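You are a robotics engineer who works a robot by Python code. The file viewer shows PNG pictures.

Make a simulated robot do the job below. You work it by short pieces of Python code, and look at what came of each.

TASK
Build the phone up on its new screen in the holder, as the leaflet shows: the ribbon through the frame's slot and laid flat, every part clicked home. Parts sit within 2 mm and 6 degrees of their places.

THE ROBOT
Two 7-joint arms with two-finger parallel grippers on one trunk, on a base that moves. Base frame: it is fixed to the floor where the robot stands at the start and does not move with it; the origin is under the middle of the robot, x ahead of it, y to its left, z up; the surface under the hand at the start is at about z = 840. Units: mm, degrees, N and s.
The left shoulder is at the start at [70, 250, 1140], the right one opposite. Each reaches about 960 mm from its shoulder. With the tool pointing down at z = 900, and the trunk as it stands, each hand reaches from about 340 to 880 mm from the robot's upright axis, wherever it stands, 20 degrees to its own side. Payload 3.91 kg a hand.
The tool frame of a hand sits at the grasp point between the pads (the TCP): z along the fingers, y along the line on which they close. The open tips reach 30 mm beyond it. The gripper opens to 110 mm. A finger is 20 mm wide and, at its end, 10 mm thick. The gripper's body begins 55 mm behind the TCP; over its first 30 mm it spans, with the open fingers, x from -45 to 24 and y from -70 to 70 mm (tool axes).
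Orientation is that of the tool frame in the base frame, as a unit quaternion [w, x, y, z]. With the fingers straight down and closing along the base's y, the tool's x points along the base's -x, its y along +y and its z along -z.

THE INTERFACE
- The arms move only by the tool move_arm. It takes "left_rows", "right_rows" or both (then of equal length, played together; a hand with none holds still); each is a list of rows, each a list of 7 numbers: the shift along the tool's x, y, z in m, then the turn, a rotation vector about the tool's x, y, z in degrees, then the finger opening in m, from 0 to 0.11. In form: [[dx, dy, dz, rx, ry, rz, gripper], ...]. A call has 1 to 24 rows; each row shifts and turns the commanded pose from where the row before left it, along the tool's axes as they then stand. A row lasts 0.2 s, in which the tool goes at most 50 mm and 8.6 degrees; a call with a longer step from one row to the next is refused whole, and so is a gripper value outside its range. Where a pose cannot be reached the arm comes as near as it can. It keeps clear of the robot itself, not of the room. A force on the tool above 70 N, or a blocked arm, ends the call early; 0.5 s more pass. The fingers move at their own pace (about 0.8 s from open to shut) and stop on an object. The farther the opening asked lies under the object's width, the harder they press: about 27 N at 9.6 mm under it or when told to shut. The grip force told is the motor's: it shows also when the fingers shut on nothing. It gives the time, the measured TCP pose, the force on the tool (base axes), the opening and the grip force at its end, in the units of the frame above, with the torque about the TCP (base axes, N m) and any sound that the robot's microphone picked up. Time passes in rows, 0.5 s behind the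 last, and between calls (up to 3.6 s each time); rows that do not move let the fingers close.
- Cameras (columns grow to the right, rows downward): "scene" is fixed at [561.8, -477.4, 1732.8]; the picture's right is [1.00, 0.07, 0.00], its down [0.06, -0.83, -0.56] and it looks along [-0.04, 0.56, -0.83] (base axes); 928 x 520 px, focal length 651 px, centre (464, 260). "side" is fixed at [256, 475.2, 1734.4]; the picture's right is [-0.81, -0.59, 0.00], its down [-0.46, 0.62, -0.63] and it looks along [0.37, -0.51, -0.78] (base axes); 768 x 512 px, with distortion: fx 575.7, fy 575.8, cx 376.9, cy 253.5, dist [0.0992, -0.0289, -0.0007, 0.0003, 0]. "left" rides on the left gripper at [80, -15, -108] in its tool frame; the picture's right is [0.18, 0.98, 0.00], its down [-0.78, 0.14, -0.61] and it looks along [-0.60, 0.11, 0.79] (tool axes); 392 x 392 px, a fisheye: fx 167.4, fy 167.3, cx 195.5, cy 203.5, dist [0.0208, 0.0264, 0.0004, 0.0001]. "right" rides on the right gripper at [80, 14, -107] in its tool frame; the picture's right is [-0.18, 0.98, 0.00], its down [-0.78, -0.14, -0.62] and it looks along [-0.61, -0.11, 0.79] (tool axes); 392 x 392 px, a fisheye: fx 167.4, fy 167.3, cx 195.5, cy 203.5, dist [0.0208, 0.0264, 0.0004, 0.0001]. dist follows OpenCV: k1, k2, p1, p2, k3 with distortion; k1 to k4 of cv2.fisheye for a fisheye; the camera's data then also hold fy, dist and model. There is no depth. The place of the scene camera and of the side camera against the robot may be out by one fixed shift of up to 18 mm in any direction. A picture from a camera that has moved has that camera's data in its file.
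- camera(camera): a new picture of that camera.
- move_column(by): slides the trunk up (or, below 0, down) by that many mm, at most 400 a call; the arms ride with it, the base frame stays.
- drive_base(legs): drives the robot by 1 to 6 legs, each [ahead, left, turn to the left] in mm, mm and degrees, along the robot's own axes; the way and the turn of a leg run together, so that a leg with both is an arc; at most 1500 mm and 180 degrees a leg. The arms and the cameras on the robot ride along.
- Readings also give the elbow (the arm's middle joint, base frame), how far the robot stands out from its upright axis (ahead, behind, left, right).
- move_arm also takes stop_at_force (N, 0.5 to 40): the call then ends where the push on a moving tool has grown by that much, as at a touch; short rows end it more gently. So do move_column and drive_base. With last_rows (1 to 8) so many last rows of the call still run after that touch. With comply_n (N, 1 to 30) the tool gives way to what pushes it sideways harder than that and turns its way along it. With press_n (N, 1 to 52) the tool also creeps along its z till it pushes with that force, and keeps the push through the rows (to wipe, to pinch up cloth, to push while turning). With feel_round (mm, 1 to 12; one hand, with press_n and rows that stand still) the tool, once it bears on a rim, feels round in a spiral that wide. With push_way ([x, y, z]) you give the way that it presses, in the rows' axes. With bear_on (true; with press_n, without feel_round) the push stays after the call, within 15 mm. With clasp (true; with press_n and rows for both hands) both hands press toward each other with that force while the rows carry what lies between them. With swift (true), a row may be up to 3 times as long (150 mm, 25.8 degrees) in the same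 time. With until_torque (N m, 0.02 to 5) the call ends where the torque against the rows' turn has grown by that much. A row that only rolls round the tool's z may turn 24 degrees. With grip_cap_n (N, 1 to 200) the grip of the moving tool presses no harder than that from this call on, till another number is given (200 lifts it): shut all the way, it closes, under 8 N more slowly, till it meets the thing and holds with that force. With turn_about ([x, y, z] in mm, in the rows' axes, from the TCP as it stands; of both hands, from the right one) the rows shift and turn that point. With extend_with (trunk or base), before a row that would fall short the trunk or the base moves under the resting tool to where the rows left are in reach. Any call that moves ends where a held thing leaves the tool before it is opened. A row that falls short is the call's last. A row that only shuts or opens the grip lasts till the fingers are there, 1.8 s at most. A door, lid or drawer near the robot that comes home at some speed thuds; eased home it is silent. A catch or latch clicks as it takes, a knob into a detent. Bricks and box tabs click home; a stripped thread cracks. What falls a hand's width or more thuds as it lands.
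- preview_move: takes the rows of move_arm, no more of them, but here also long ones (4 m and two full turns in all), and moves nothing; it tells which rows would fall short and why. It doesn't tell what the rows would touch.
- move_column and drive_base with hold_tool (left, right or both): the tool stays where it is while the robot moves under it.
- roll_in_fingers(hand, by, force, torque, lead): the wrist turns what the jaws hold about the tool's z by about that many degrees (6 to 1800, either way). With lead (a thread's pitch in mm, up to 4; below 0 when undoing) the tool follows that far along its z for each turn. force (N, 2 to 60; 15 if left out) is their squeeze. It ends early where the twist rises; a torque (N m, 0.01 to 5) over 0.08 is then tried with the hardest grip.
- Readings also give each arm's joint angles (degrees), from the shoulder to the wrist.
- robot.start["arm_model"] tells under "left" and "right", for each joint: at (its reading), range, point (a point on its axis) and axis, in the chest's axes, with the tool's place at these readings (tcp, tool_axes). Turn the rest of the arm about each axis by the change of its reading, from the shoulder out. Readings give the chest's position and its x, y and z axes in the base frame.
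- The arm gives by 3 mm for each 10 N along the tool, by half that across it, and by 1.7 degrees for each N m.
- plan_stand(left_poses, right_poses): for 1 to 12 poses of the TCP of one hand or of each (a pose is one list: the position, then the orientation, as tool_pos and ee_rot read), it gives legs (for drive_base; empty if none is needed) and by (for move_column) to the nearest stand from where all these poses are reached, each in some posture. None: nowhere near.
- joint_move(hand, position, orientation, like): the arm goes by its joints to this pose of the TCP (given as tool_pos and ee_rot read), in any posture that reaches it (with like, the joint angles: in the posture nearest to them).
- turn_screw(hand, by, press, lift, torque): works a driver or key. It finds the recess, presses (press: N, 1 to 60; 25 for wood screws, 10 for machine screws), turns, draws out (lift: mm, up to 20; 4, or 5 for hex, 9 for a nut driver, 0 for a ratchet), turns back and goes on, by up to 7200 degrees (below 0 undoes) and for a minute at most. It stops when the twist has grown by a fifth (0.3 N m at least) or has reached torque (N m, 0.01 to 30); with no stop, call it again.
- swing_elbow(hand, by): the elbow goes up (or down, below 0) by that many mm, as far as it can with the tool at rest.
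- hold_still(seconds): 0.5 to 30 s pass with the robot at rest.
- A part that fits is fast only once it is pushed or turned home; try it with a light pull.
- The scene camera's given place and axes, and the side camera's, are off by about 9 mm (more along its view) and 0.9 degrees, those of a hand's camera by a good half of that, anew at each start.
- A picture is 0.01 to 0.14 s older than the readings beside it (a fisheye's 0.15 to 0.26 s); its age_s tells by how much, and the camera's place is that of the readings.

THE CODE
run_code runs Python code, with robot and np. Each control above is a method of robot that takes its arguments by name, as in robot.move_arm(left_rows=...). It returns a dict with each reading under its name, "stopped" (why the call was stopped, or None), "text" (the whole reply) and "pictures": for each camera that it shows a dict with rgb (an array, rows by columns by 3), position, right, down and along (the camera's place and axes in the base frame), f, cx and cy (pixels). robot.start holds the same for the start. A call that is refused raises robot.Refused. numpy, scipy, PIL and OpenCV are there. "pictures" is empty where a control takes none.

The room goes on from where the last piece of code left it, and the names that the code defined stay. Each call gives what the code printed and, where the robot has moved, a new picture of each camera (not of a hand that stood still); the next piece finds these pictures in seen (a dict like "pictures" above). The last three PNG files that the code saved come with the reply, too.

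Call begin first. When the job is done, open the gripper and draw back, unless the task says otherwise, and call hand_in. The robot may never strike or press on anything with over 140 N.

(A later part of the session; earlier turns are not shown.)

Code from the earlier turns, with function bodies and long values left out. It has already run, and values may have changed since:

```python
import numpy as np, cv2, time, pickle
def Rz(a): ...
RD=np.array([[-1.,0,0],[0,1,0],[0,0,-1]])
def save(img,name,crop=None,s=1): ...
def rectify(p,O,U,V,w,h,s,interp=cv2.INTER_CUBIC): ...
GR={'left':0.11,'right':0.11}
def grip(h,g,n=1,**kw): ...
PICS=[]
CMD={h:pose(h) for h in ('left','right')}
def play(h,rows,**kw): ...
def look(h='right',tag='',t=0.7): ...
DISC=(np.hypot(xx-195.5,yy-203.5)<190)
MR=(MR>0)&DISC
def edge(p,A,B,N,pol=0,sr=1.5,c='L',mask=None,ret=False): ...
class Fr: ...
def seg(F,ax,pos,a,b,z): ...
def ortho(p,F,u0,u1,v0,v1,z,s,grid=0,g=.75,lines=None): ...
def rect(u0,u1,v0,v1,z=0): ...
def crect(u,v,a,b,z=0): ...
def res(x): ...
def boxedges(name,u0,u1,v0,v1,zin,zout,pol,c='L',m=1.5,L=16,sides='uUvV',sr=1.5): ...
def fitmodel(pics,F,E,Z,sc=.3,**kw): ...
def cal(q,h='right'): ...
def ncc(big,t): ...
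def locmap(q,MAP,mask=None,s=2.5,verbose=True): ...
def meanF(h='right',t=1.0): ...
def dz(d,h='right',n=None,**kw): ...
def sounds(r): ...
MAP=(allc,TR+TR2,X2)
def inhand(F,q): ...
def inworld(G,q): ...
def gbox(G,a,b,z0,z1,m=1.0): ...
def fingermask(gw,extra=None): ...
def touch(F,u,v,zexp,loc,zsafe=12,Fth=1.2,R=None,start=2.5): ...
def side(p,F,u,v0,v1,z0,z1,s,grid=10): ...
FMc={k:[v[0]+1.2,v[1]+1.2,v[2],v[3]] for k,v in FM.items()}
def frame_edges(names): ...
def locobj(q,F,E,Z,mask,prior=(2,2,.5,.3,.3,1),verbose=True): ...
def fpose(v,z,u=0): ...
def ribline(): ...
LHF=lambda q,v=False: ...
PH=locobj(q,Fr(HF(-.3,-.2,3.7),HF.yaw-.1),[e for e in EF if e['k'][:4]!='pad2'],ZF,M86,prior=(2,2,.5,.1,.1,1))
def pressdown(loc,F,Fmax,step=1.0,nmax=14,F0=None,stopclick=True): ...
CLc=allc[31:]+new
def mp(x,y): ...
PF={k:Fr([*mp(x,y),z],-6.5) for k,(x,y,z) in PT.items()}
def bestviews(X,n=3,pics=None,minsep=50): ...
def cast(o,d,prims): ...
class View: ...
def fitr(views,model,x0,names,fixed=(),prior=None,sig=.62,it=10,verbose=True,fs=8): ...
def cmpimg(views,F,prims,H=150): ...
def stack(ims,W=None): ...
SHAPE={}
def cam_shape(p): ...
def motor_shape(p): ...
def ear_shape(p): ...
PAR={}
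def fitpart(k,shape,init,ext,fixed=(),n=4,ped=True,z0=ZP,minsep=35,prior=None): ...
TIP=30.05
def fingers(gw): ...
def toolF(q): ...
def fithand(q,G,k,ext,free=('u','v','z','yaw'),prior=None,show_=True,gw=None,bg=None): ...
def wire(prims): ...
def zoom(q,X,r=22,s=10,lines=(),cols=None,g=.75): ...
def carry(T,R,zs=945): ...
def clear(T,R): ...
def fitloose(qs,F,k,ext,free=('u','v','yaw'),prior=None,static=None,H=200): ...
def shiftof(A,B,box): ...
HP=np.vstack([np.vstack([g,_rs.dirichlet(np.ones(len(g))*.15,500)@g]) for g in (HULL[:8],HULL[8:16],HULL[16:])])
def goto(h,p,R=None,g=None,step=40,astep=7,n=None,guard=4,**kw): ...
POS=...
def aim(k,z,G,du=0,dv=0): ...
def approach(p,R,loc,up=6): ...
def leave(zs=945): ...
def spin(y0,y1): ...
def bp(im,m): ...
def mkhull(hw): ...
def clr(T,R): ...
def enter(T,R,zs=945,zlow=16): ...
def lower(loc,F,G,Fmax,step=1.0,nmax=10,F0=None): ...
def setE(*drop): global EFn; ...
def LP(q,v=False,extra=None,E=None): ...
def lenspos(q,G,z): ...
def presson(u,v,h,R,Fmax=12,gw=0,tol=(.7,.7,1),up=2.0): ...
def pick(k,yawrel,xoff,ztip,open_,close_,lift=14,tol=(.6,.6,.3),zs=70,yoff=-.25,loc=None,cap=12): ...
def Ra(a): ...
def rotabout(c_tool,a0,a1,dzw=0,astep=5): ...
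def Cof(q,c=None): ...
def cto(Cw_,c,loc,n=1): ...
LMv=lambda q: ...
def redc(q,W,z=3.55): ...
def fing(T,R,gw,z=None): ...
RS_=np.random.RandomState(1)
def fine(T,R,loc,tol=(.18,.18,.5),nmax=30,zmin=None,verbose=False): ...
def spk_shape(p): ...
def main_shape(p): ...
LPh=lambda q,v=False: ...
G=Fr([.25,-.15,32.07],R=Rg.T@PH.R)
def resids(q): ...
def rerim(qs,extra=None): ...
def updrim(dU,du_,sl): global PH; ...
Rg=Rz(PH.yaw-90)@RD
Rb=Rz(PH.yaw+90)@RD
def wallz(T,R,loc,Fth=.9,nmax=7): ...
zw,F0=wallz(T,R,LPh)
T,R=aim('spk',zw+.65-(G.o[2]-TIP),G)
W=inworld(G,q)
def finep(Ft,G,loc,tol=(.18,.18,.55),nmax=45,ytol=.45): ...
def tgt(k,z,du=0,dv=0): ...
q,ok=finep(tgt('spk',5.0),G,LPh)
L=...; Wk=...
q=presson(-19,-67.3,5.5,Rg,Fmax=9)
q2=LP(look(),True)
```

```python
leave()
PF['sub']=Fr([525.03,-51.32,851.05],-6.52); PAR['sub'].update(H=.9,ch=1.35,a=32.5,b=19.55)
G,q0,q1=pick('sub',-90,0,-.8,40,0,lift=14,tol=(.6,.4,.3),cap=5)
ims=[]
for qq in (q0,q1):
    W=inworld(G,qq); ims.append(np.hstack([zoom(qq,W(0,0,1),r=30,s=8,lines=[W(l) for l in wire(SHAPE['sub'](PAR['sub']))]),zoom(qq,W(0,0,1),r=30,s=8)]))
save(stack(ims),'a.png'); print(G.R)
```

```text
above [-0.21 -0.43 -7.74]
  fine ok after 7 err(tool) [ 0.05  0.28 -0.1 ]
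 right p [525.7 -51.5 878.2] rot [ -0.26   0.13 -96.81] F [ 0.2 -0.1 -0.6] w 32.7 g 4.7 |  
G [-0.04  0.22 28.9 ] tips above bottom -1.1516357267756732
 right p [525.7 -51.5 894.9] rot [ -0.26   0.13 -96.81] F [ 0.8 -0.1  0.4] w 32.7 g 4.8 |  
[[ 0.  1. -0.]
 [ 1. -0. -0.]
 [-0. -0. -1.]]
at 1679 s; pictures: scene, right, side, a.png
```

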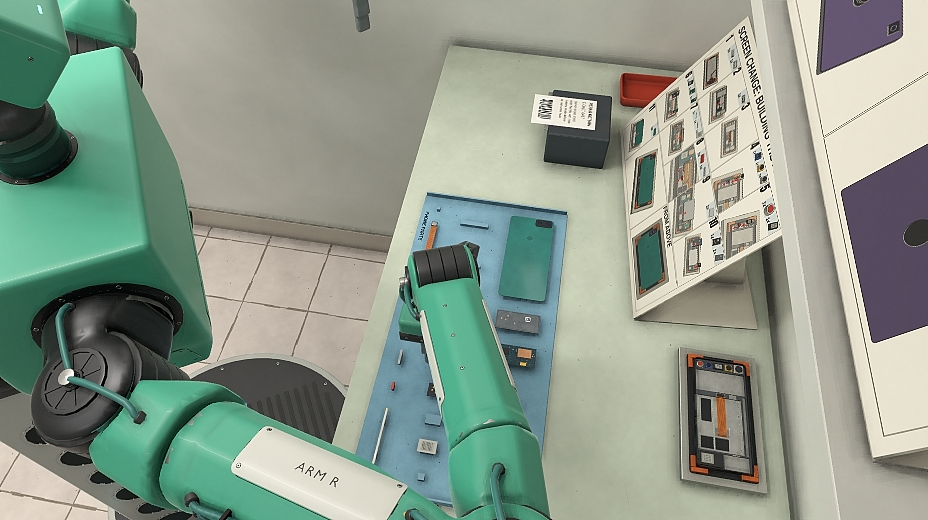

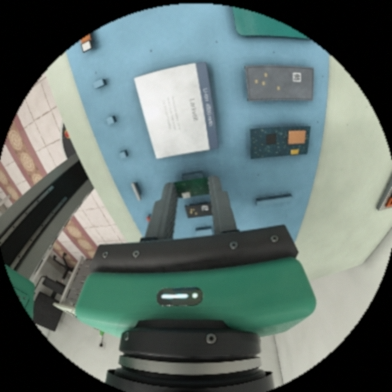

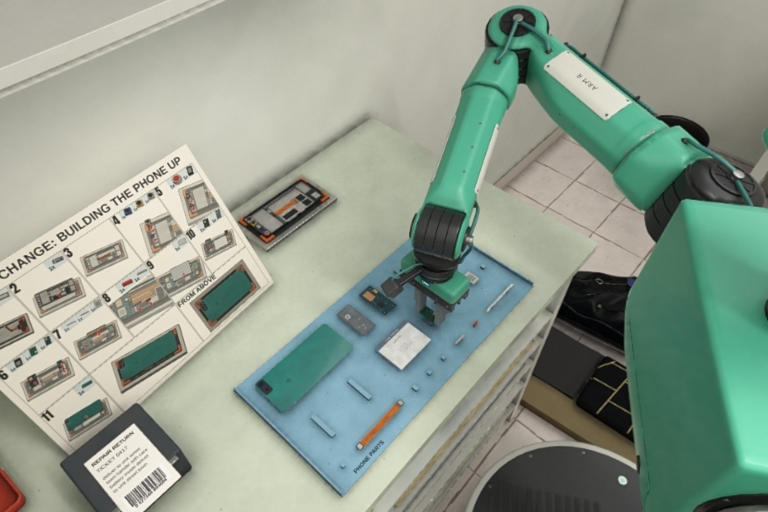

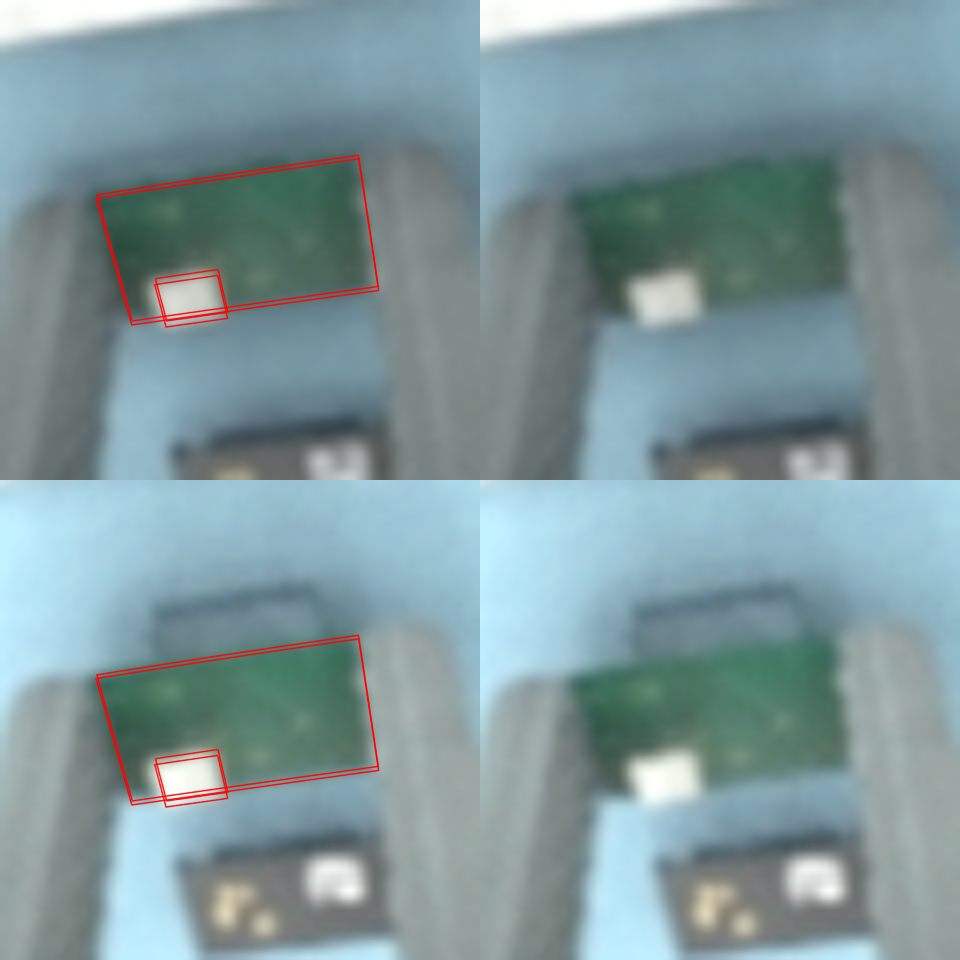

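```python
def hedges(qq,G,a,b,H,c='L',pol=1,sides='vV',n=2,m=2.5,sr=1.5):
    """offsets of the part's outline against the model; pol=+1 inside brighter"""
    W=inworld(G,qq); cl=W.inv(qq['position']); out={}
    for sd in sides:
        ax='v' if sd in 'vV' else 'u'; pos=(b if ax=='v' else a)/2*(1 if sd.isupper() else -1); Lh=(a if ax=='v' else b)/2-m; sg=-np.sign(pos)
        z=H if (cl[1 if ax=='v' else 0]-pos)*sg>0 else 0; ee=np.linspace(-Lh,Lh,n+1); r=[]
        for j in range(n):
            mm=edge(qq,*seg(W,ax,pos,ee[j],ee[j+1],z),pol*sg,sr,c,DISC); r.append(np.nan if mm is None else round(float(mm[0]),2))
        out[sd]=r
    return out
def slip(qa,qb,G,a,b,z,m=1.5):
    ia=rectify(qa,inworld(G,qa)(a/2-m,b/2-m,z),-inworld(G,qa).R[:,1],-inworld(G,qa).R[:,0],b-2*m,a-2*m,5).astype(np.float32)
    e=m-1.6; ib=rectify(qb,inworld(G,qb)(a/2-e,b/2-e,z),-inworld(G,qb).R[:,1],-inworld(G,qb).R[:,0],b-2*e,a-2*e,5).astype(np.float32)
    hp=lambda i:i/(cv2.GaussianBlur(i,(0,0),15)+5)
    ib=ib[:ia.shape[0]+16,:ia.shape[1]+16]
    r=ncc(hp(ib),hp(ia)); return None if r is None else (np.round(-r[0][::-1]/5,2),round(float(r[1]),2))
G0=Fr([G.o[0],-.15,G.o[2]],R=Rg.T@PH.R)
for qq in (q0,q1): print(hedges(qq,G0,32.5,19.55,.9,c='G',sides='vVuU'))
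print(slip(q0,q1,G0,32.5,19.55,1.5))
G=G0; LPh=lambda q,v=False:LP(q,v,extra=[gbox(G,32.5,19.6,0,2.5)])
T,R=aim('sub',8.2,G); print(PH.inv(T),clr(T,R))
enter(T+[0,0,10],R,zlow=16)
q=LPh(look(),True); print(hedges(q,G0,32.5,19.55,.9,c='G',sides='vVuU'),slip(q0,q,G0,32.5,19.55,1.5)); resids(q)
```

```text
{'v': [nan, nan], 'V': [0.28, 0.22], 'u': [0.01, -0.18], 'U': [-0.32, -0.01]}
{'v': [nan, nan], 'V': [0.25, 0.48], 'u': [-0.6, -0.42], 'U': [-0.27, -0.07]}
(array([-0.03,  0.05]), 0.97)
[ 17.3  -69.06  37.1 ] (np.float64(113.95293242772247), np.float64(18.69999999999996))
 LP [ 14.72 -70.21  46.64] (48, 28) res 0.064 off [ 0.72 -0.99 -0.27]
{'v': [0.81, nan], 'V': [0.43, 0.32], 'u': [0.67, 0.42], 'U': [-0.75, -0.47]} (array([0.18, 0.2 ]), 0.88)
   main.u [-0.02, 0.03]
   main.U [0.13, 0.05]
   main.v [-0.21, -0.14, 0.2, 0.01]
   main.V [0.03, 0.0, -0.03, -0.1, 0.01]
   n_flex.u [-0.07]
   n_flex.U [0.1]
   bay.u [0.48, 0.39, -0.15, 0.13, -0.04, 0.2]
   bay.U [-0.52, -0.06, 0.04, -0.06, -0.2, -0.54]
   bay.v [-0.11, -0.1, -0.16, 0.05, 0.18]
   bay.V [0.21, 0.19, 0.33, -0.23]
   sub.V [-0.01, -0.08]
   pad1.u [-0.18, -0.18]
   pad1.U [-0.06, -0.09]
   pad1.v [0.08]
   pad1.V [-0.06]
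   pad2.u [-0.01]
   pad2.U [-0.23]
   pad2.v [0.18]
   pad2.V [-0.25]
   pad3.u [-0.37]
   pad3.U [-0.63]
   pad3.v [0.01]
   pad3.V [-0.14]
   hout.u [0.06, 0.07, 0.02, 0.05, 0.09, 0.09, 0.09, 0.08, 0.06, 0.07, 0.05, 0.02, 0.02, -0.02]
   hout.U [0.18, 0.13, 0.04, 0.03, 0.04, -0.02, 0.04, -0.01, -0.07, 0.02, 0.02, -0.02, -0.03, -0.02]
   hout.V [-0.04, 0.03, 0.09, 0.14]
at 1686 s; pictures: scene, right, side
```

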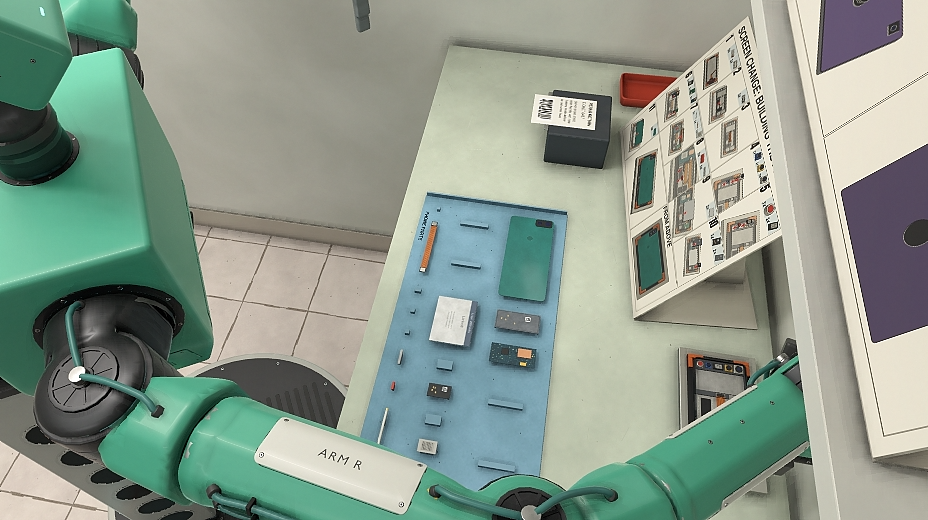

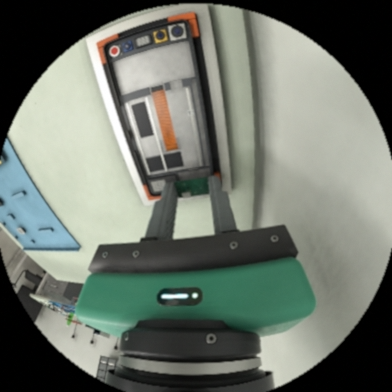

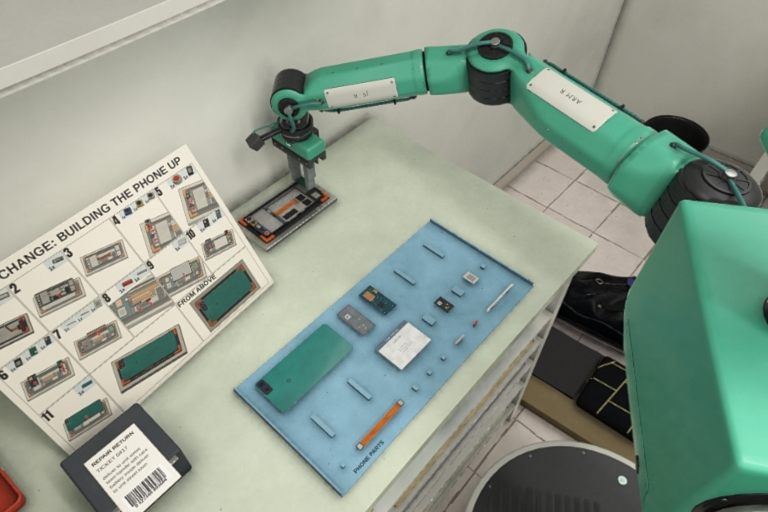

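```python
for qq in (q0,q1,q): print(hedges(qq,G0,32.5,19.55,.9,c='L',pol=-1,sides='vV',n=3))
ims=[ortho(qq,inworld(G0,qq),-19,19,-14,14,.9,11,grid=5,lines=[crect(0,0,32.5,19.55)]) for qq in (q0,q1,q)]; save(np.hstack(ims),'a.png')
for qq in (q0,q1): G1,im=fithand(qq,G0,'sub',(33,20,0,2.5),free=('u','v'),gw=32.5); print(G1)
```

```text
{'v': [nan, 0.04, -0.02], 'V': [0.61, 1.0, 1.17]}
{'v': [nan, 0.49, 0.51], 'V': [0.31, 0.28, 0.42]}
{'v': [0.23, 0.54, 0.7], 'V': [0.11, 0.64, 0.97]}
 fit rms 5.6 {'u': -0.21, 'v': 0.44}
Fr([ 0.4  -0.36 28.9 ] yaw 90.00)
 fit rms 5.8 {'u': -0.11, 'v': 0.65}
Fr([ 0.61 -0.26 28.9 ] yaw 90.00)
at 1686 s; pictures: a.png
```

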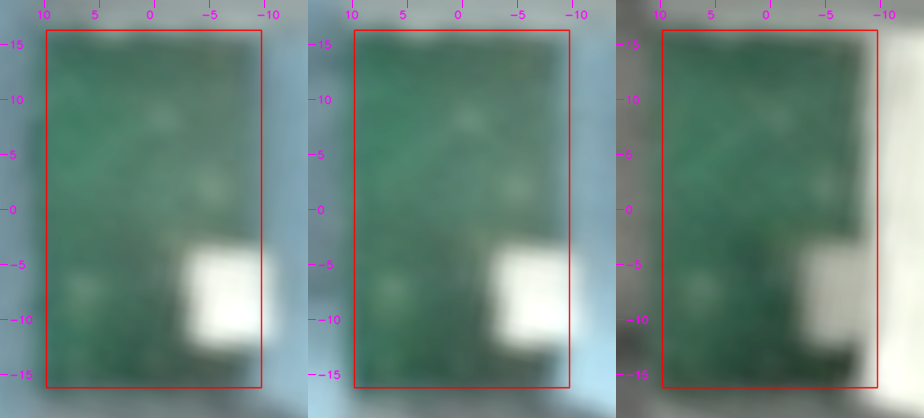

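```python
G=Fr([.28,-.25,29.2],R=Rg.T@PH.R)
setE('n_rib','cam_b','cam_y','cam_s','motor','ear','spk','sub')
T,R=aim('sub',7.0+.85,G)
approach(T+[0,0,1.2],R,LPh,up=4)
zw,F0=wallz(T,R,LPh); print(zw)
q,ok=finep(tgt('sub',zw+.6+.85),G,LPh,tol=(.17,.15,.55),nmax=60)
print('F',meanF(t=1)-F0,slip(q0,q,G0,32.5,19.55,1.5))
if ok:
    r=grip('right',37,n=2); print(sounds(r)); q1=LP(look(),True)
    dz(6,n=2); goto('right',CMD['right'][0]+PH.R@[0,-18,0],g=45,step=8); q2=LP(look(),True)
    Wk=tgt('sub',0); L=[Wk(l) for l in wire(SHAPE['sub'](PAR['sub']))]
    save(stack([np.hstack([zoom(q,Wk(0,0,1.5),r=30,s=8,lines=L), zoom(q,Wk(0,0,1.5),r=30,s=8)]) for q in (q1,q2)]),'a.png')
```

```text
approach [ 0.73 -0.21 -3.56]
  tip [ 18.09 -69.06   7.79] F [-0.11 -0.12  0.1 ] T [0.0, 0.01, -0.02] []
  tip [ 18.13 -68.69   6.68] F [-0.31  0.   -0.02] T [0.0, 0.01, -0.02] []
  tip [ 18.33 -69.2    6.71] F [-0.28  0.01 -0.01] T [-0.01, -0.02, 0.02] []
  tip [ 18.33 -69.24   6.42] F [-0.21 -0.6   2.08] T [-0.05, -0.03, -0.01] []
6.417297760577366
  finep ok after 37 err [0.02 0.07 0.38] yaw 0.11
F [-0.18  0.01  0.76] (array([0.04, 0.03]), 0.94)
[]
 LP [ 17.01 -69.17  36.77] (47, 24) res 0.102 off [-0.31 -0.46  0.72]
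 LP [ 16.17 -87.35  42.65] (47, 23) res 0.072 off [-0.36 -0.63  0.79]
at 1770 s; pictures: scene, right, side, a.png
```

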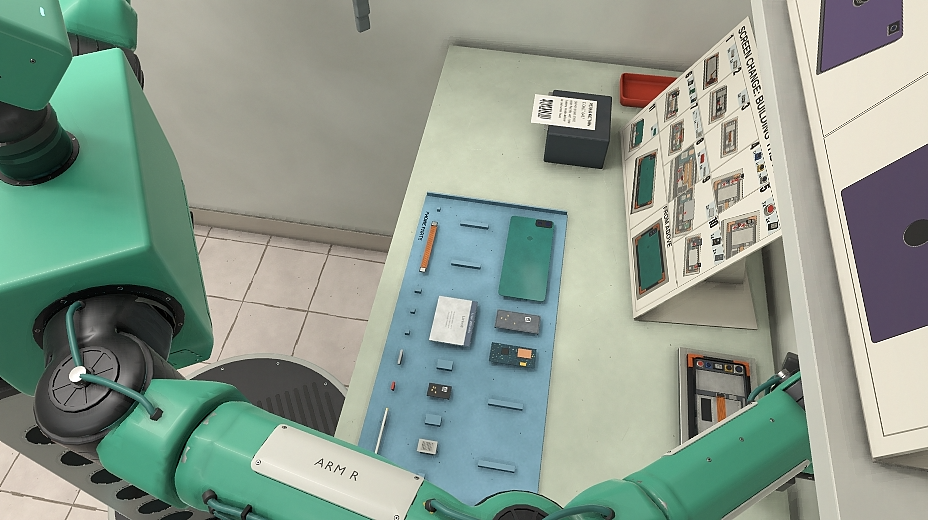

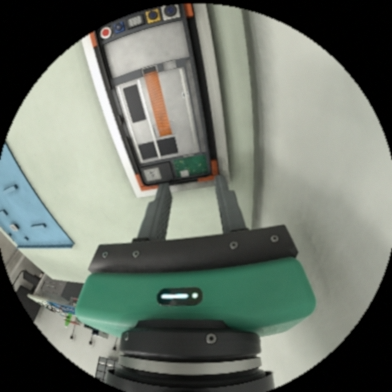

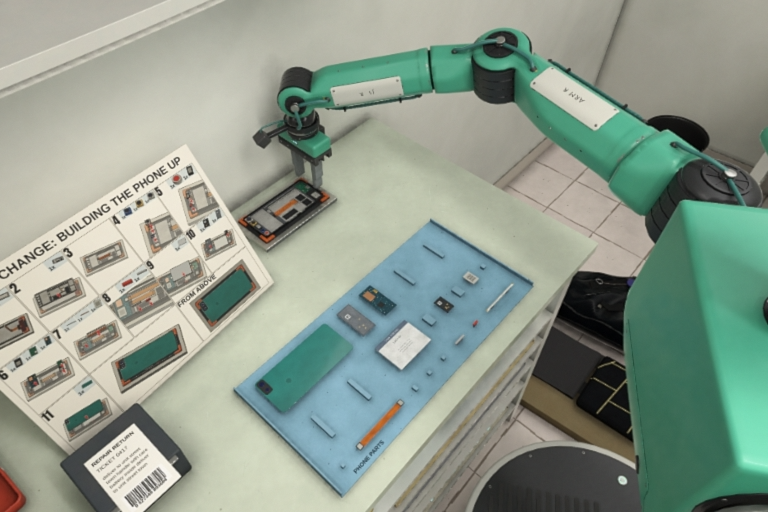

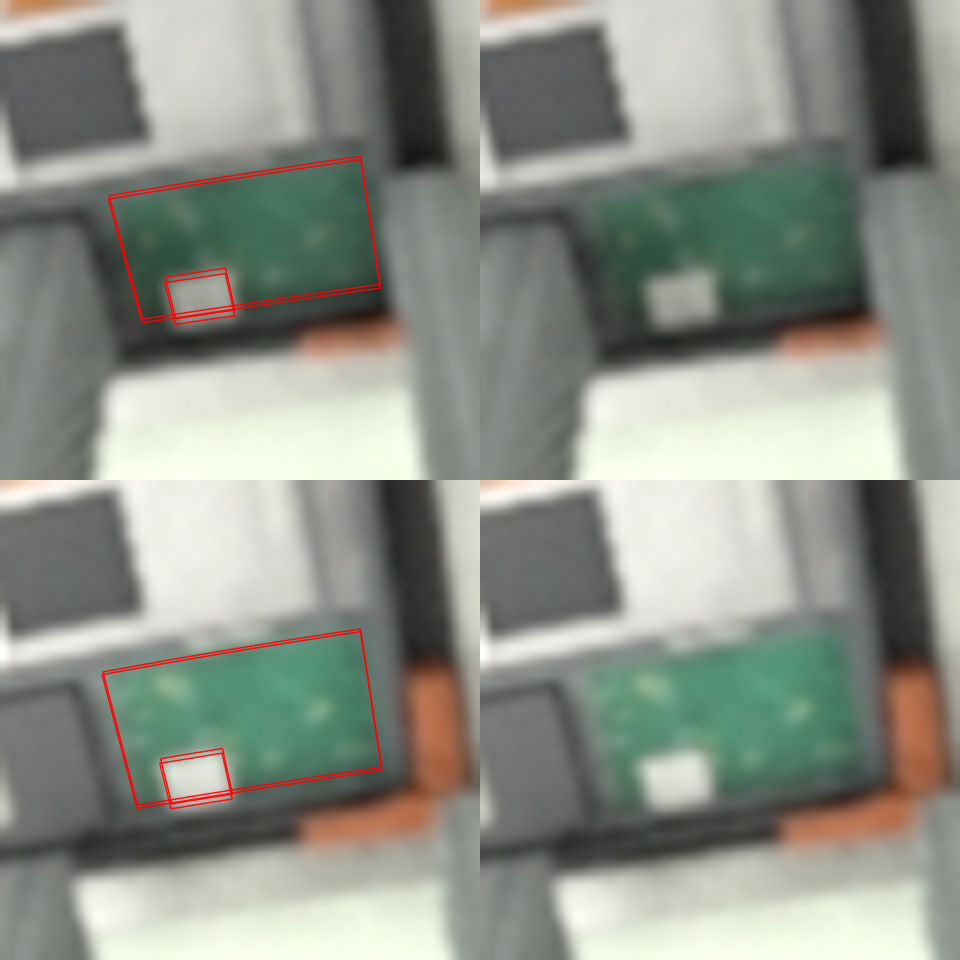

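```python
q=presson(15,-67.6,3.0,Rg,Fmax=8,up=4)
goto('right',CMD['right'][0]+PH.R@[-5,-24,6],step=10); q2=LP(look(),True)
save(np.hstack([zoom(q2,Wk(0,0,1.5),r=30,s=8,lines=L), zoom(q2,Wk(0,0,1.5),r=30,s=8)]),'a.png')
```

```text
tip [ 15.23 -67.73   6.52] F [ 0.21 -0.03 -0.17] T [-0.01, -0.01, 0.03] []
  tip [ 15.46 -67.93   5.12] F [ 0.15 -0.19 -0.06] T [0.03, 0.01, 0.03] []
  tip [ 15.67 -68.62   4.  ] F [-0.26  0.22 -0.37] T [0.04, 0.01, 0.03] []
  tip [ 15.67 -68.28   3.12] F [ 0.06 -0.43  0.93] T [-0.01, -0.01, 0.02] []
  tip [ 15.17 -68.45   3.09] F [ 0.12 -1.09  2.4 ] T [-0.09, -0.01, 0.02] ['heard: snap']
 LP [ 11.04 -91.96  48.11] (48, 21) res 0.085 off [ 1.17 -0.24 -0.01]
at 1789 s; pictures: scene, right, side, a.png
```

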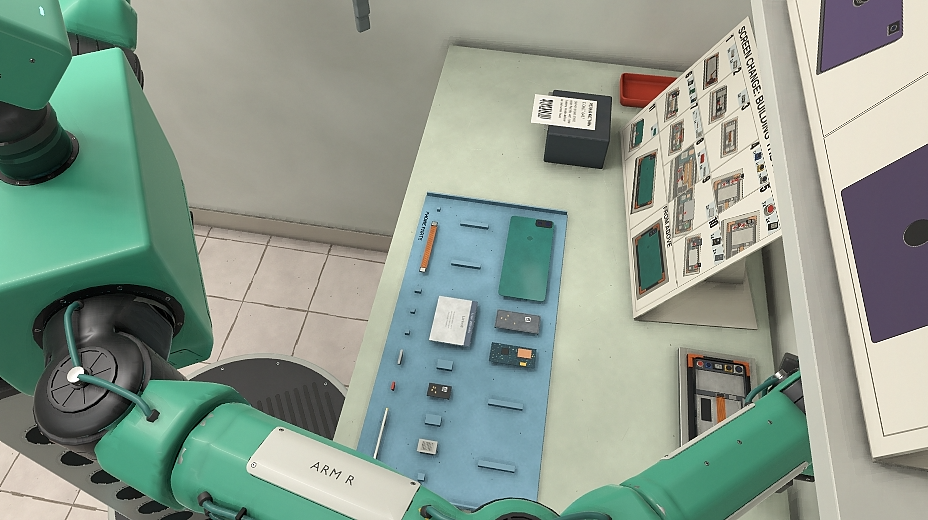

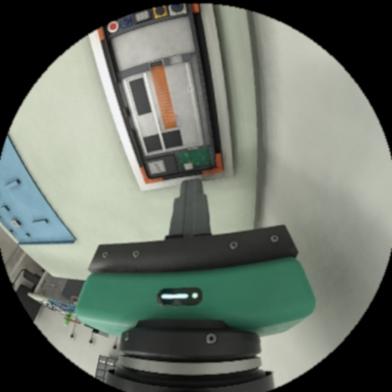

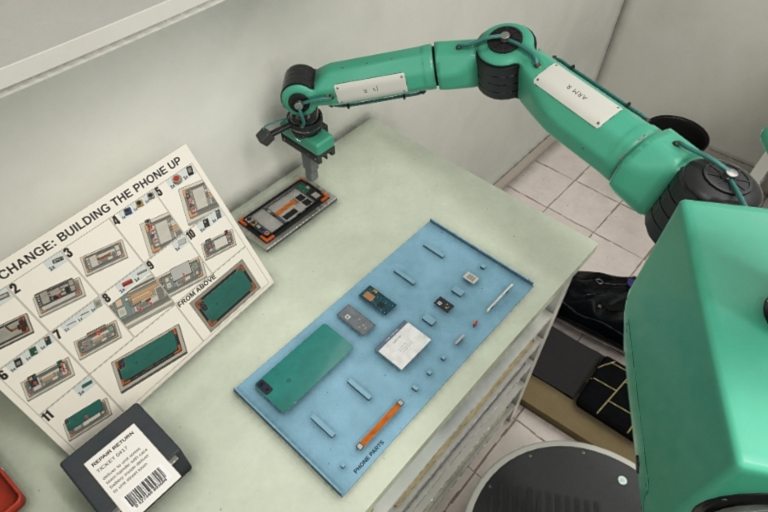

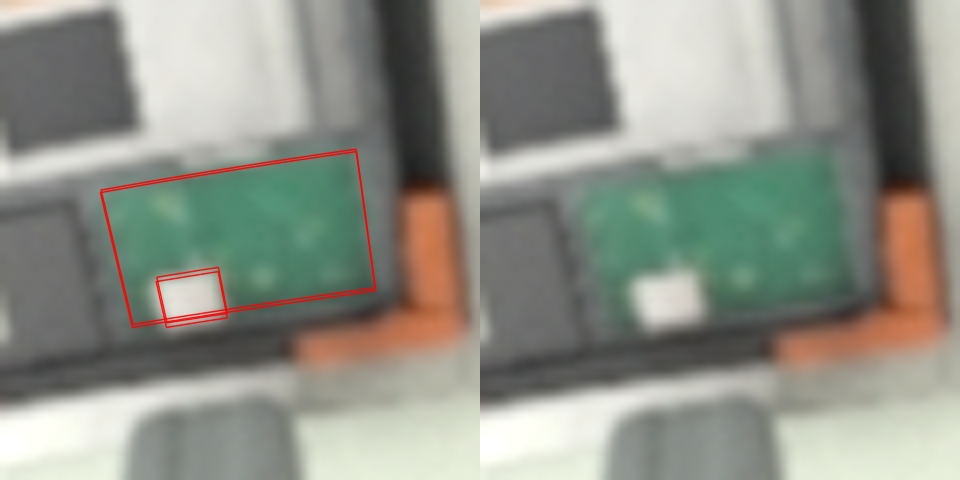

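```python
leave()
R0=Rz(PH.yaw)@RD; R180=Rz(PH.yaw-180)@RD
for R in (R0,Rb):
    for z in (3.5,10,20,40): print(z,np.round(clr(PH(-1.8,48.1,TIP+z),R),1))
print(np.ptp(HP[:,1]))
F=PF['main']
E=boxedges('m',-33.7,33.7,-15.8,15.8,'t','b',-1,m=3,L=14,sr=1.2)
idx=[i for i,p in enumerate(CLc) if np.linalg.norm(p['position']-F.o)<135]; print(idx)
F=Fr([*F.o[:2],851.05],-6.55)
fitmodel([CLc[i] for i in idx],F,E,dict(t=.9,b=0.),masks=[MR]*len(idx))
E=boxedges('cu',17-10.2,17+10.2,4.87-7.05,4.87+7.05,'t','b',1,m=2,L=14,sr=1.2,c='R')+boxedges('k',-17.6,-6.4,-1.8,9.4,'k','k',1,m=2,L=14,sr=1.2,c='R')
fitmodel([CLc[i] for i in idx],F,E,dict(t=2.2,b=.9,k=.9),masks=[MR]*len(idx))
```

```text
3.5 [41.8 37.8]
10 [42.3 37.8]
20 [43.3 37.8]
40 [43.3 37.8]
3.5 [41.8 37.8]
10 [42.3 37.8]
20 [43.3 37.8]
40 [45.8 37.8]
140.0
[24, 29, 30, 33, 36, 37, 39, 40, 41]
n 34 res 0.036 yaw -6.78 {'b': -1.06, 't': 0.54} {'m.U': 34.09, 'm.V': 15.93, 'm.u': -33.7, 'm.v': -16.08}
n 36 res 0.026 yaw -6.88 {'b': 1.58, 'k': 0.92, 't': 2.25} {'cu.U': 27.14, 'cu.V': 12.06, 'cu.u': 6.89, 'cu.v': -2.15, 'k.U': -6.51, 'k.V': 9.32, 'k.u': -17.41, 'k.v': -1.51}
at 1792 s; pictures: scene, right, side
```

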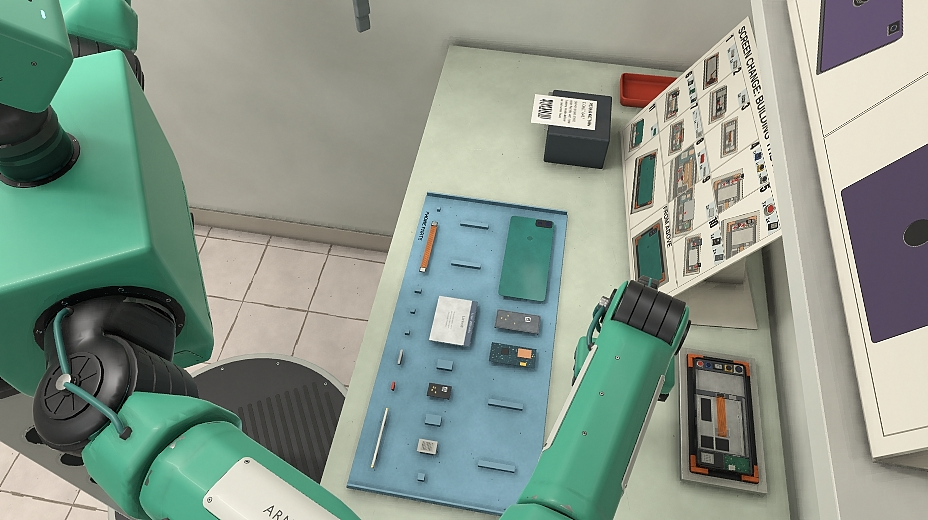

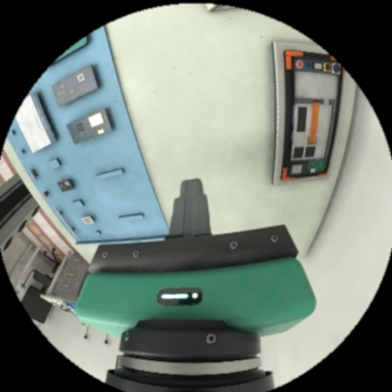

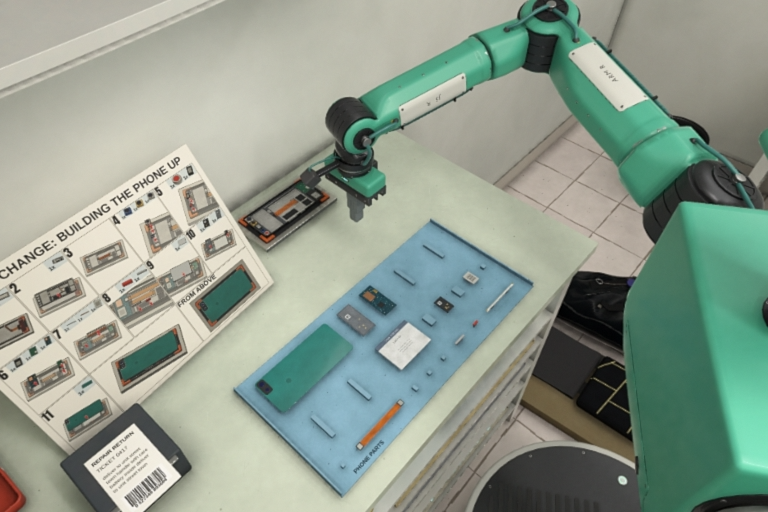

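```python
spin(-96.5,-6.6)
PF['main']=Fr(F(.2,-.05,0),-6.78); PAR['main'].update(a=67.7,b=31.7,H=.92,cu=16.8,cv=5.0,ch=1.33,gu=16.85,gv=-11.9,gh=.3,ku=-12.15,kv=3.95,ka=10.9,kb=10.9)
G,q0,q1=pick('main',0,-1.9,-.7,39,0,lift=14,tol=(.5,.4,.3),cap=6)
ims=[]
for qq in (q0,q1):
    W=inworld(G,qq); ims.append(np.hstack([zoom(qq,W(0,0,1),r=45,s=5,lines=[W(l) for l in wire(SHAPE['main'](PAR['main']))]),zoom(qq,W(0,0,1),r=45,s=5)]))
save(stack(ims),'a.png'); print(G.R)
```

```text
above [-0.31 -0.42 -7.95]
  fine ok after 8 err(tool) [0.36 0.03 0.11]
 right p [623.9 -30.8 880.8] rot [-0.23  0.11 -6.77] F [-0.2 -0.2  0.7] w 31.4 g 4.5 |  
G [-1.72  0.34 30.15] tips above bottom 0.09603377265166557
 right p [624.3 -29.1 895.4] rot [-0.23  0.11 -6.77] F [-1.  -0.3  0.2] w 31.4 g 4.4 |  
[[-1.  0.  0.]
 [ 0.  1. -0.]
 [-0. -0. -1.]]
at 1823 s; pictures: scene, right, side, a.png
```

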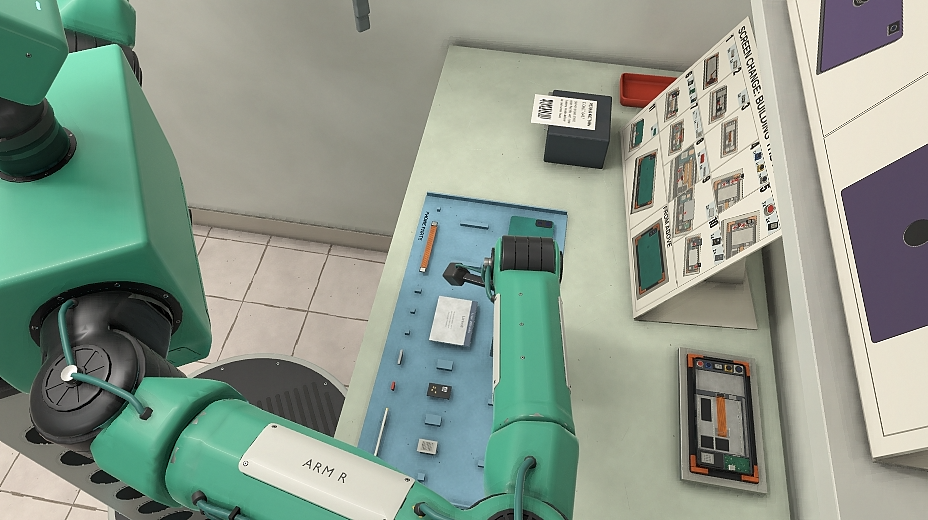

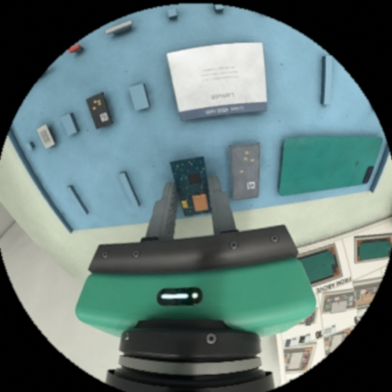

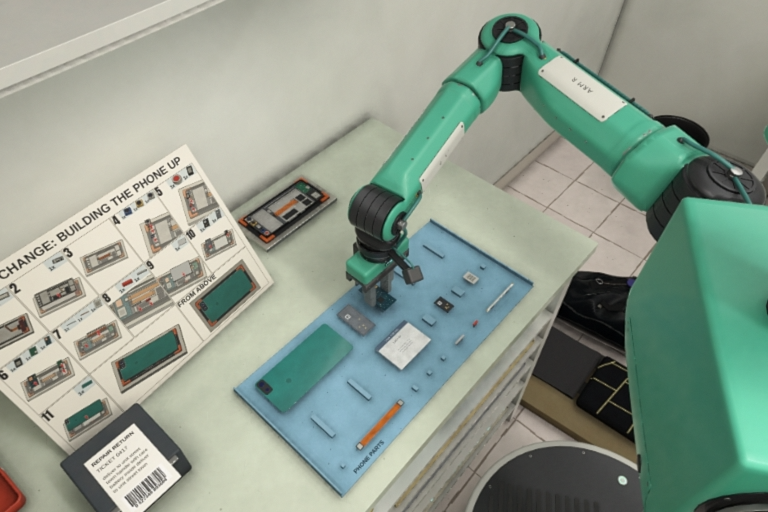

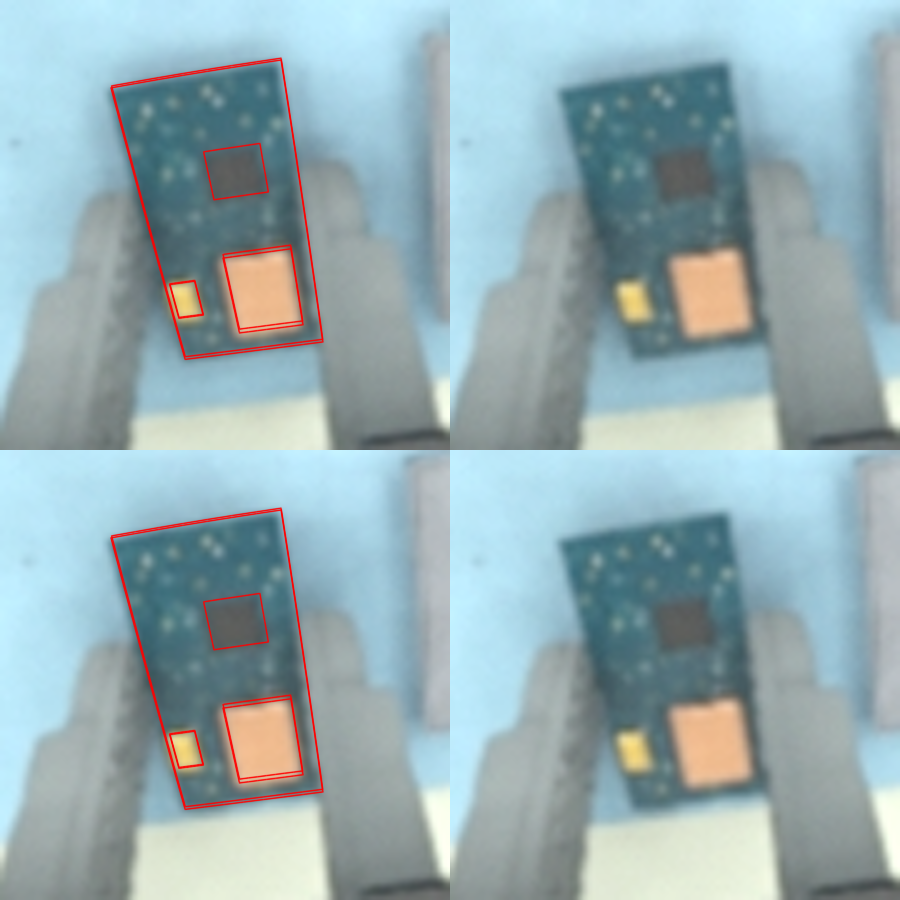

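```python
for p_ in PICS[-4:]:
    c=cal(p_); l=locmap(p_,MAP,mask=fingermask(p_['gw'],[gbox(G,68,32,0,3,m=3)]),verbose=True); print(p_['id'],'raw',c['Tp'],'gw',p_['gw'],inhand(PF['main'],l))
pm=PAR['main']
EM=boxedges('m',-33.85,33.85,-15.8,15.8,'t','b',-1,m=2.5,L=9,sr=1.2)+boxedges('cu',16.8-10.15,16.8+10.15,5-7.1,5+7.1,'c','t',1,m=2,L=14,sr=1.2,c='R')+boxedges('k',-17.6,-6.7,-1.46,9.37,'t','t',1,m=2,L=14,sr=1.2,c='R')
ZM=dict(t=.92,b=0.,c=2.25)
G0=Fr([-2.2,-.25,29.3],R=R0.T@PH.R)
for qq in (q0,q1):
    m=fingermask(qq['gw']+1)
    for pz in (.05,1.5):
        Wn=locobj(qq,inworld(G0,qq),EM,ZM,m,prior=(2,2,pz,.02,.02,1)); print(inhand(Wn,qq))
```

```text
loc n 96 med 0.15 Tp [623.51 -30.09 880.56] corr [ 0.16  0.23  0.29  0.04 -0.   -0.06] cmd-Tp [ 2.51 -0.19  0.72]
840 raw [623.35 -30.32 880.27] gw 39.2 Fr([-1.6  -0.14 29.51] yaw 179.95)
 loc n 98 med 0.14 Tp [623.5  -30.08 880.56] corr [ 0.15  0.24  0.29  0.04 -0.   -0.06] cmd-Tp [ 2.52 -0.2   0.72]
841 raw [623.35 -30.32 880.27] gw 39.2 Fr([-1.61 -0.14 29.51] yaw 179.95)
 loc n 94 med 0.15 Tp [623.36 -30.51 881.26] corr [-0.28  0.11 -0.08  0.04  0.03 -0.06] cmd-Tp [2.66 0.24 0.02]
842 raw [623.64 -30.63 881.34] gw 31.4 Fr([-1.71  0.37 30.2 ] yaw 179.95)
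 loc n 97 med 0.14 Tp [623.75 -29.8  896.33] corr [-0.59 -0.33  0.59  0.02  0.02 -0.04] cmd-Tp [ 2.27 -0.47 -1.05]
843 raw [624.34 -29.48 895.74] gw 31.4 Fr([-1.43 -0.32 45.28] yaw 179.97)
 obj n,res (16, 0.08871895195219323) shift [-0.31  0.03 -0.  ] rot [ 0.    0.   -0.06]
Fr([-1.89 -0.22 29.3 ] yaw -179.94)
 obj n,res (16, 0.09189896823507125) shift [-0.27  0.01 -0.09] rot [ 0.    0.   -0.06]
Fr([-1.93 -0.24 29.39] yaw -179.94)
 obj n,res (16, 0.06734806207379246) shift [-0.26  0.07  0.01] rot [-0.   -0.   -0.03]
Fr([-1.94 -0.18 29.29] yaw -179.97)
 obj n,res (16, 0.06609247296280464) shift [-0.39  0.11  0.27] rot [-0.   -0.   -0.01]
Fr([-1.81 -0.14 29.03] yaw -179.99)
at 1823 s; pictures: none, as the robot has not moved
```

```python
G=Fr([-1.85,-.2,29.4],R=R0.T@PH.R); qref=q1
setE('n_rib','cam_b','cam_y','cam_s','motor','ear','spk','sub','main')
LPh=lambda q,v=False:LP(q,v,extra=[gbox(G,67.7,31.7,0,2.5)])
T,R=aim('main',9,G); print(PH.inv(T),clr(T,R))
enter(T+[0,0,6],R,zlow=14)
approach(T,R,LPh,up=3)
q=LPh(look(),True); resids(q); print(slip(qref,q,G,67,31,1.2)); W=inworld(G,q); print(PH.inv(W.o),W.yaw-PH.yaw)
L=[PH(rect(*FMc[k],1.8)) for k in ('main','ear','cam_b','cam_y','bay')]+[W(l) for l in wire(SHAPE['main'](PAR['main']))]
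save(np.hstack([zoom(q,W(0,0,1),r=55,s=5,lines=L), zoom(q,W(0,0,1),r=55,s=5)]),'a.png')
```

```text
[-1.75 48.3  38.4 ] (np.float64(42.00174170983796), np.float64(37.750000000000036))
approach [-0.82  0.85 -2.99]
 LP [-2.36 47.93 38.63] (23, 13) res 0.072 off [ 0.38 -0.96  0.03]
   bay.U [-0.12, -0.12, -0.1]
   bay.v [-0.04, -0.19, -0.32, -0.24]
   bay.V [0.23, 0.2]
   pad1.u [0.07, 0.15]
   pad1.U [-0.13, -0.16]
   pad1.v [0.18]
   pad1.V [-0.09]
   pad2.u [0.91]
   pad2.U [-0.23]
   pad2.v [0.46]
   pad2.V [-0.54]
   pad3.u [0.39]
   pad3.U [-0.24]
   pad3.v [0.44]
   pad3.V [-0.2]
   hout.u [0.05, 0.04, 0.05, 0.01, 0.02, 0.02, 0.01, 0.05, -0.0, 0.01, 0.04, -0.02, -0.05, -0.09]
   hout.V [0.02, -0.0, -0.03, 0.02]
(array([0.03, 0.02]), 0.98)
[-0.62 47.62  9.23] 0.1640246931357039
at 1836 s; pictures: scene, right, side, a.png
```

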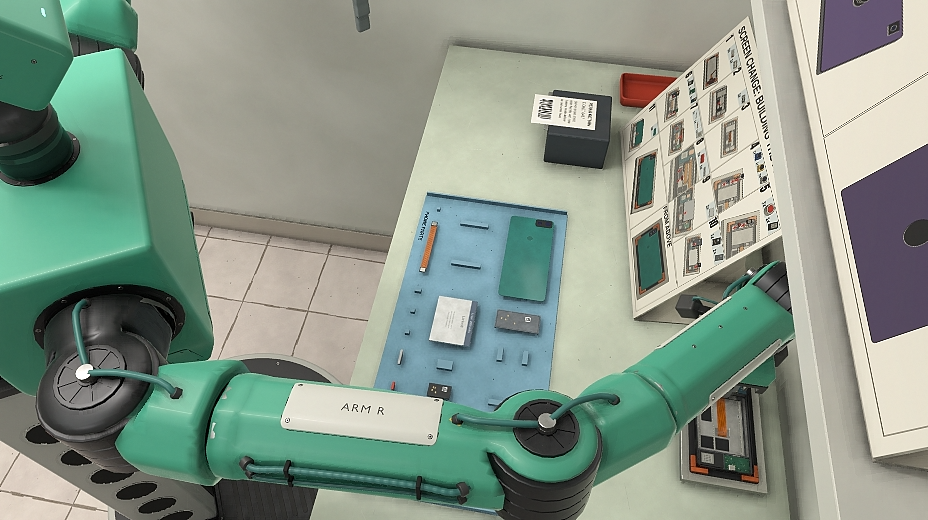

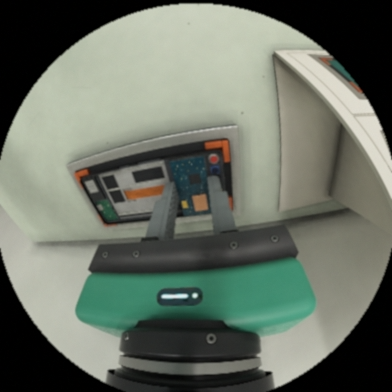

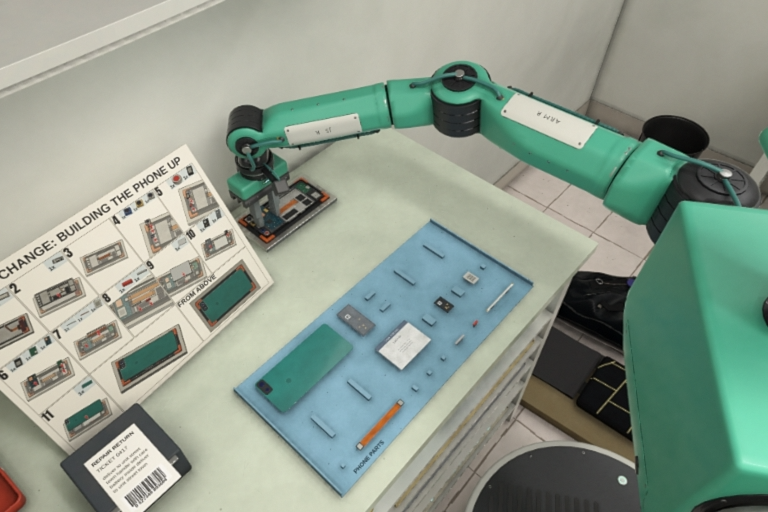

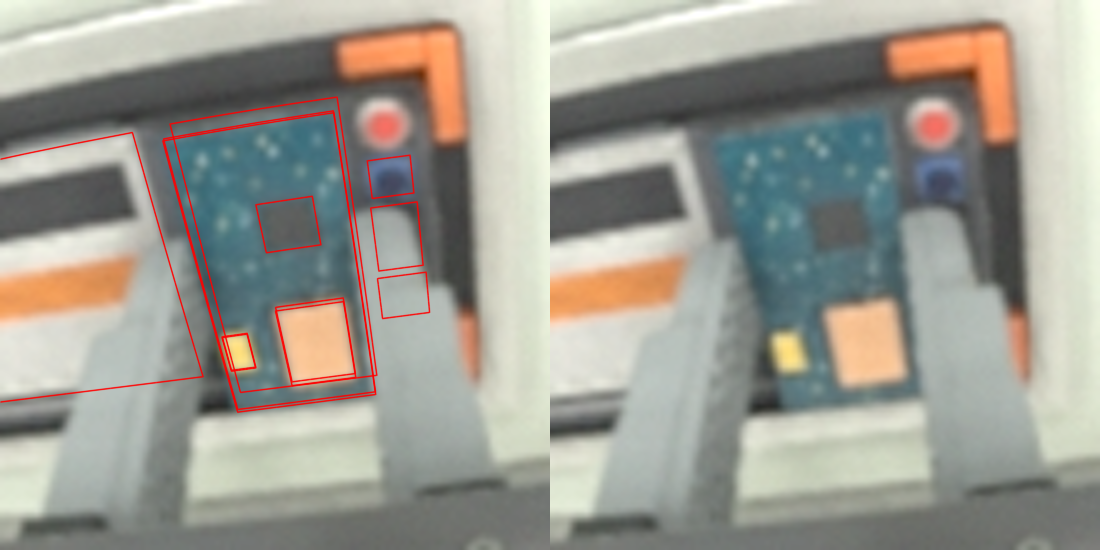

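```python
q,ok=finep(tgt('main',7.3),G,LPh,tol=(.45,.45,.7),nmax=10)
T,R=aim('main',5.0,G); F0=meanF(t=1.2)
q,d=pressdown(LPh,PH,.9,step=.8,nmax=6,F0=F0); zw=PH.inv(q['Tp'])[2]-TIP; Wm=tgt('motor',0); print('red',redc(q,Wm)); dz(2.0)
print(zw,slip(qref,q,G,67,31,1.2))
```

```text
finep ok after 7 err [ 0.27 -0.01 -0.01] yaw -0.18
  tip [-1.76 48.18  5.6 ] F [-0.2   0.01  0.04] T [0.0, -0.01, 0.0] []
  tip [-1.76 48.17  5.59] F [ 0.1  -0.18 -0.24] T [0.0, 0.0, 0.0] []
  tip [-2.56 47.62  4.47] F [-0.01 -0.02 -0.39] T [-0.01, 0.0, 0.0] []
  tip [-2.39 47.69  3.76] F [-0.06 -0.48  2.07] T [0.07, 0.01, -0.03] []
red [ 0.3  -0.12]
3.7621076272532257 (array([0.04, 0.02]), 0.98)
at 1857 s; pictures: scene, right, side
```

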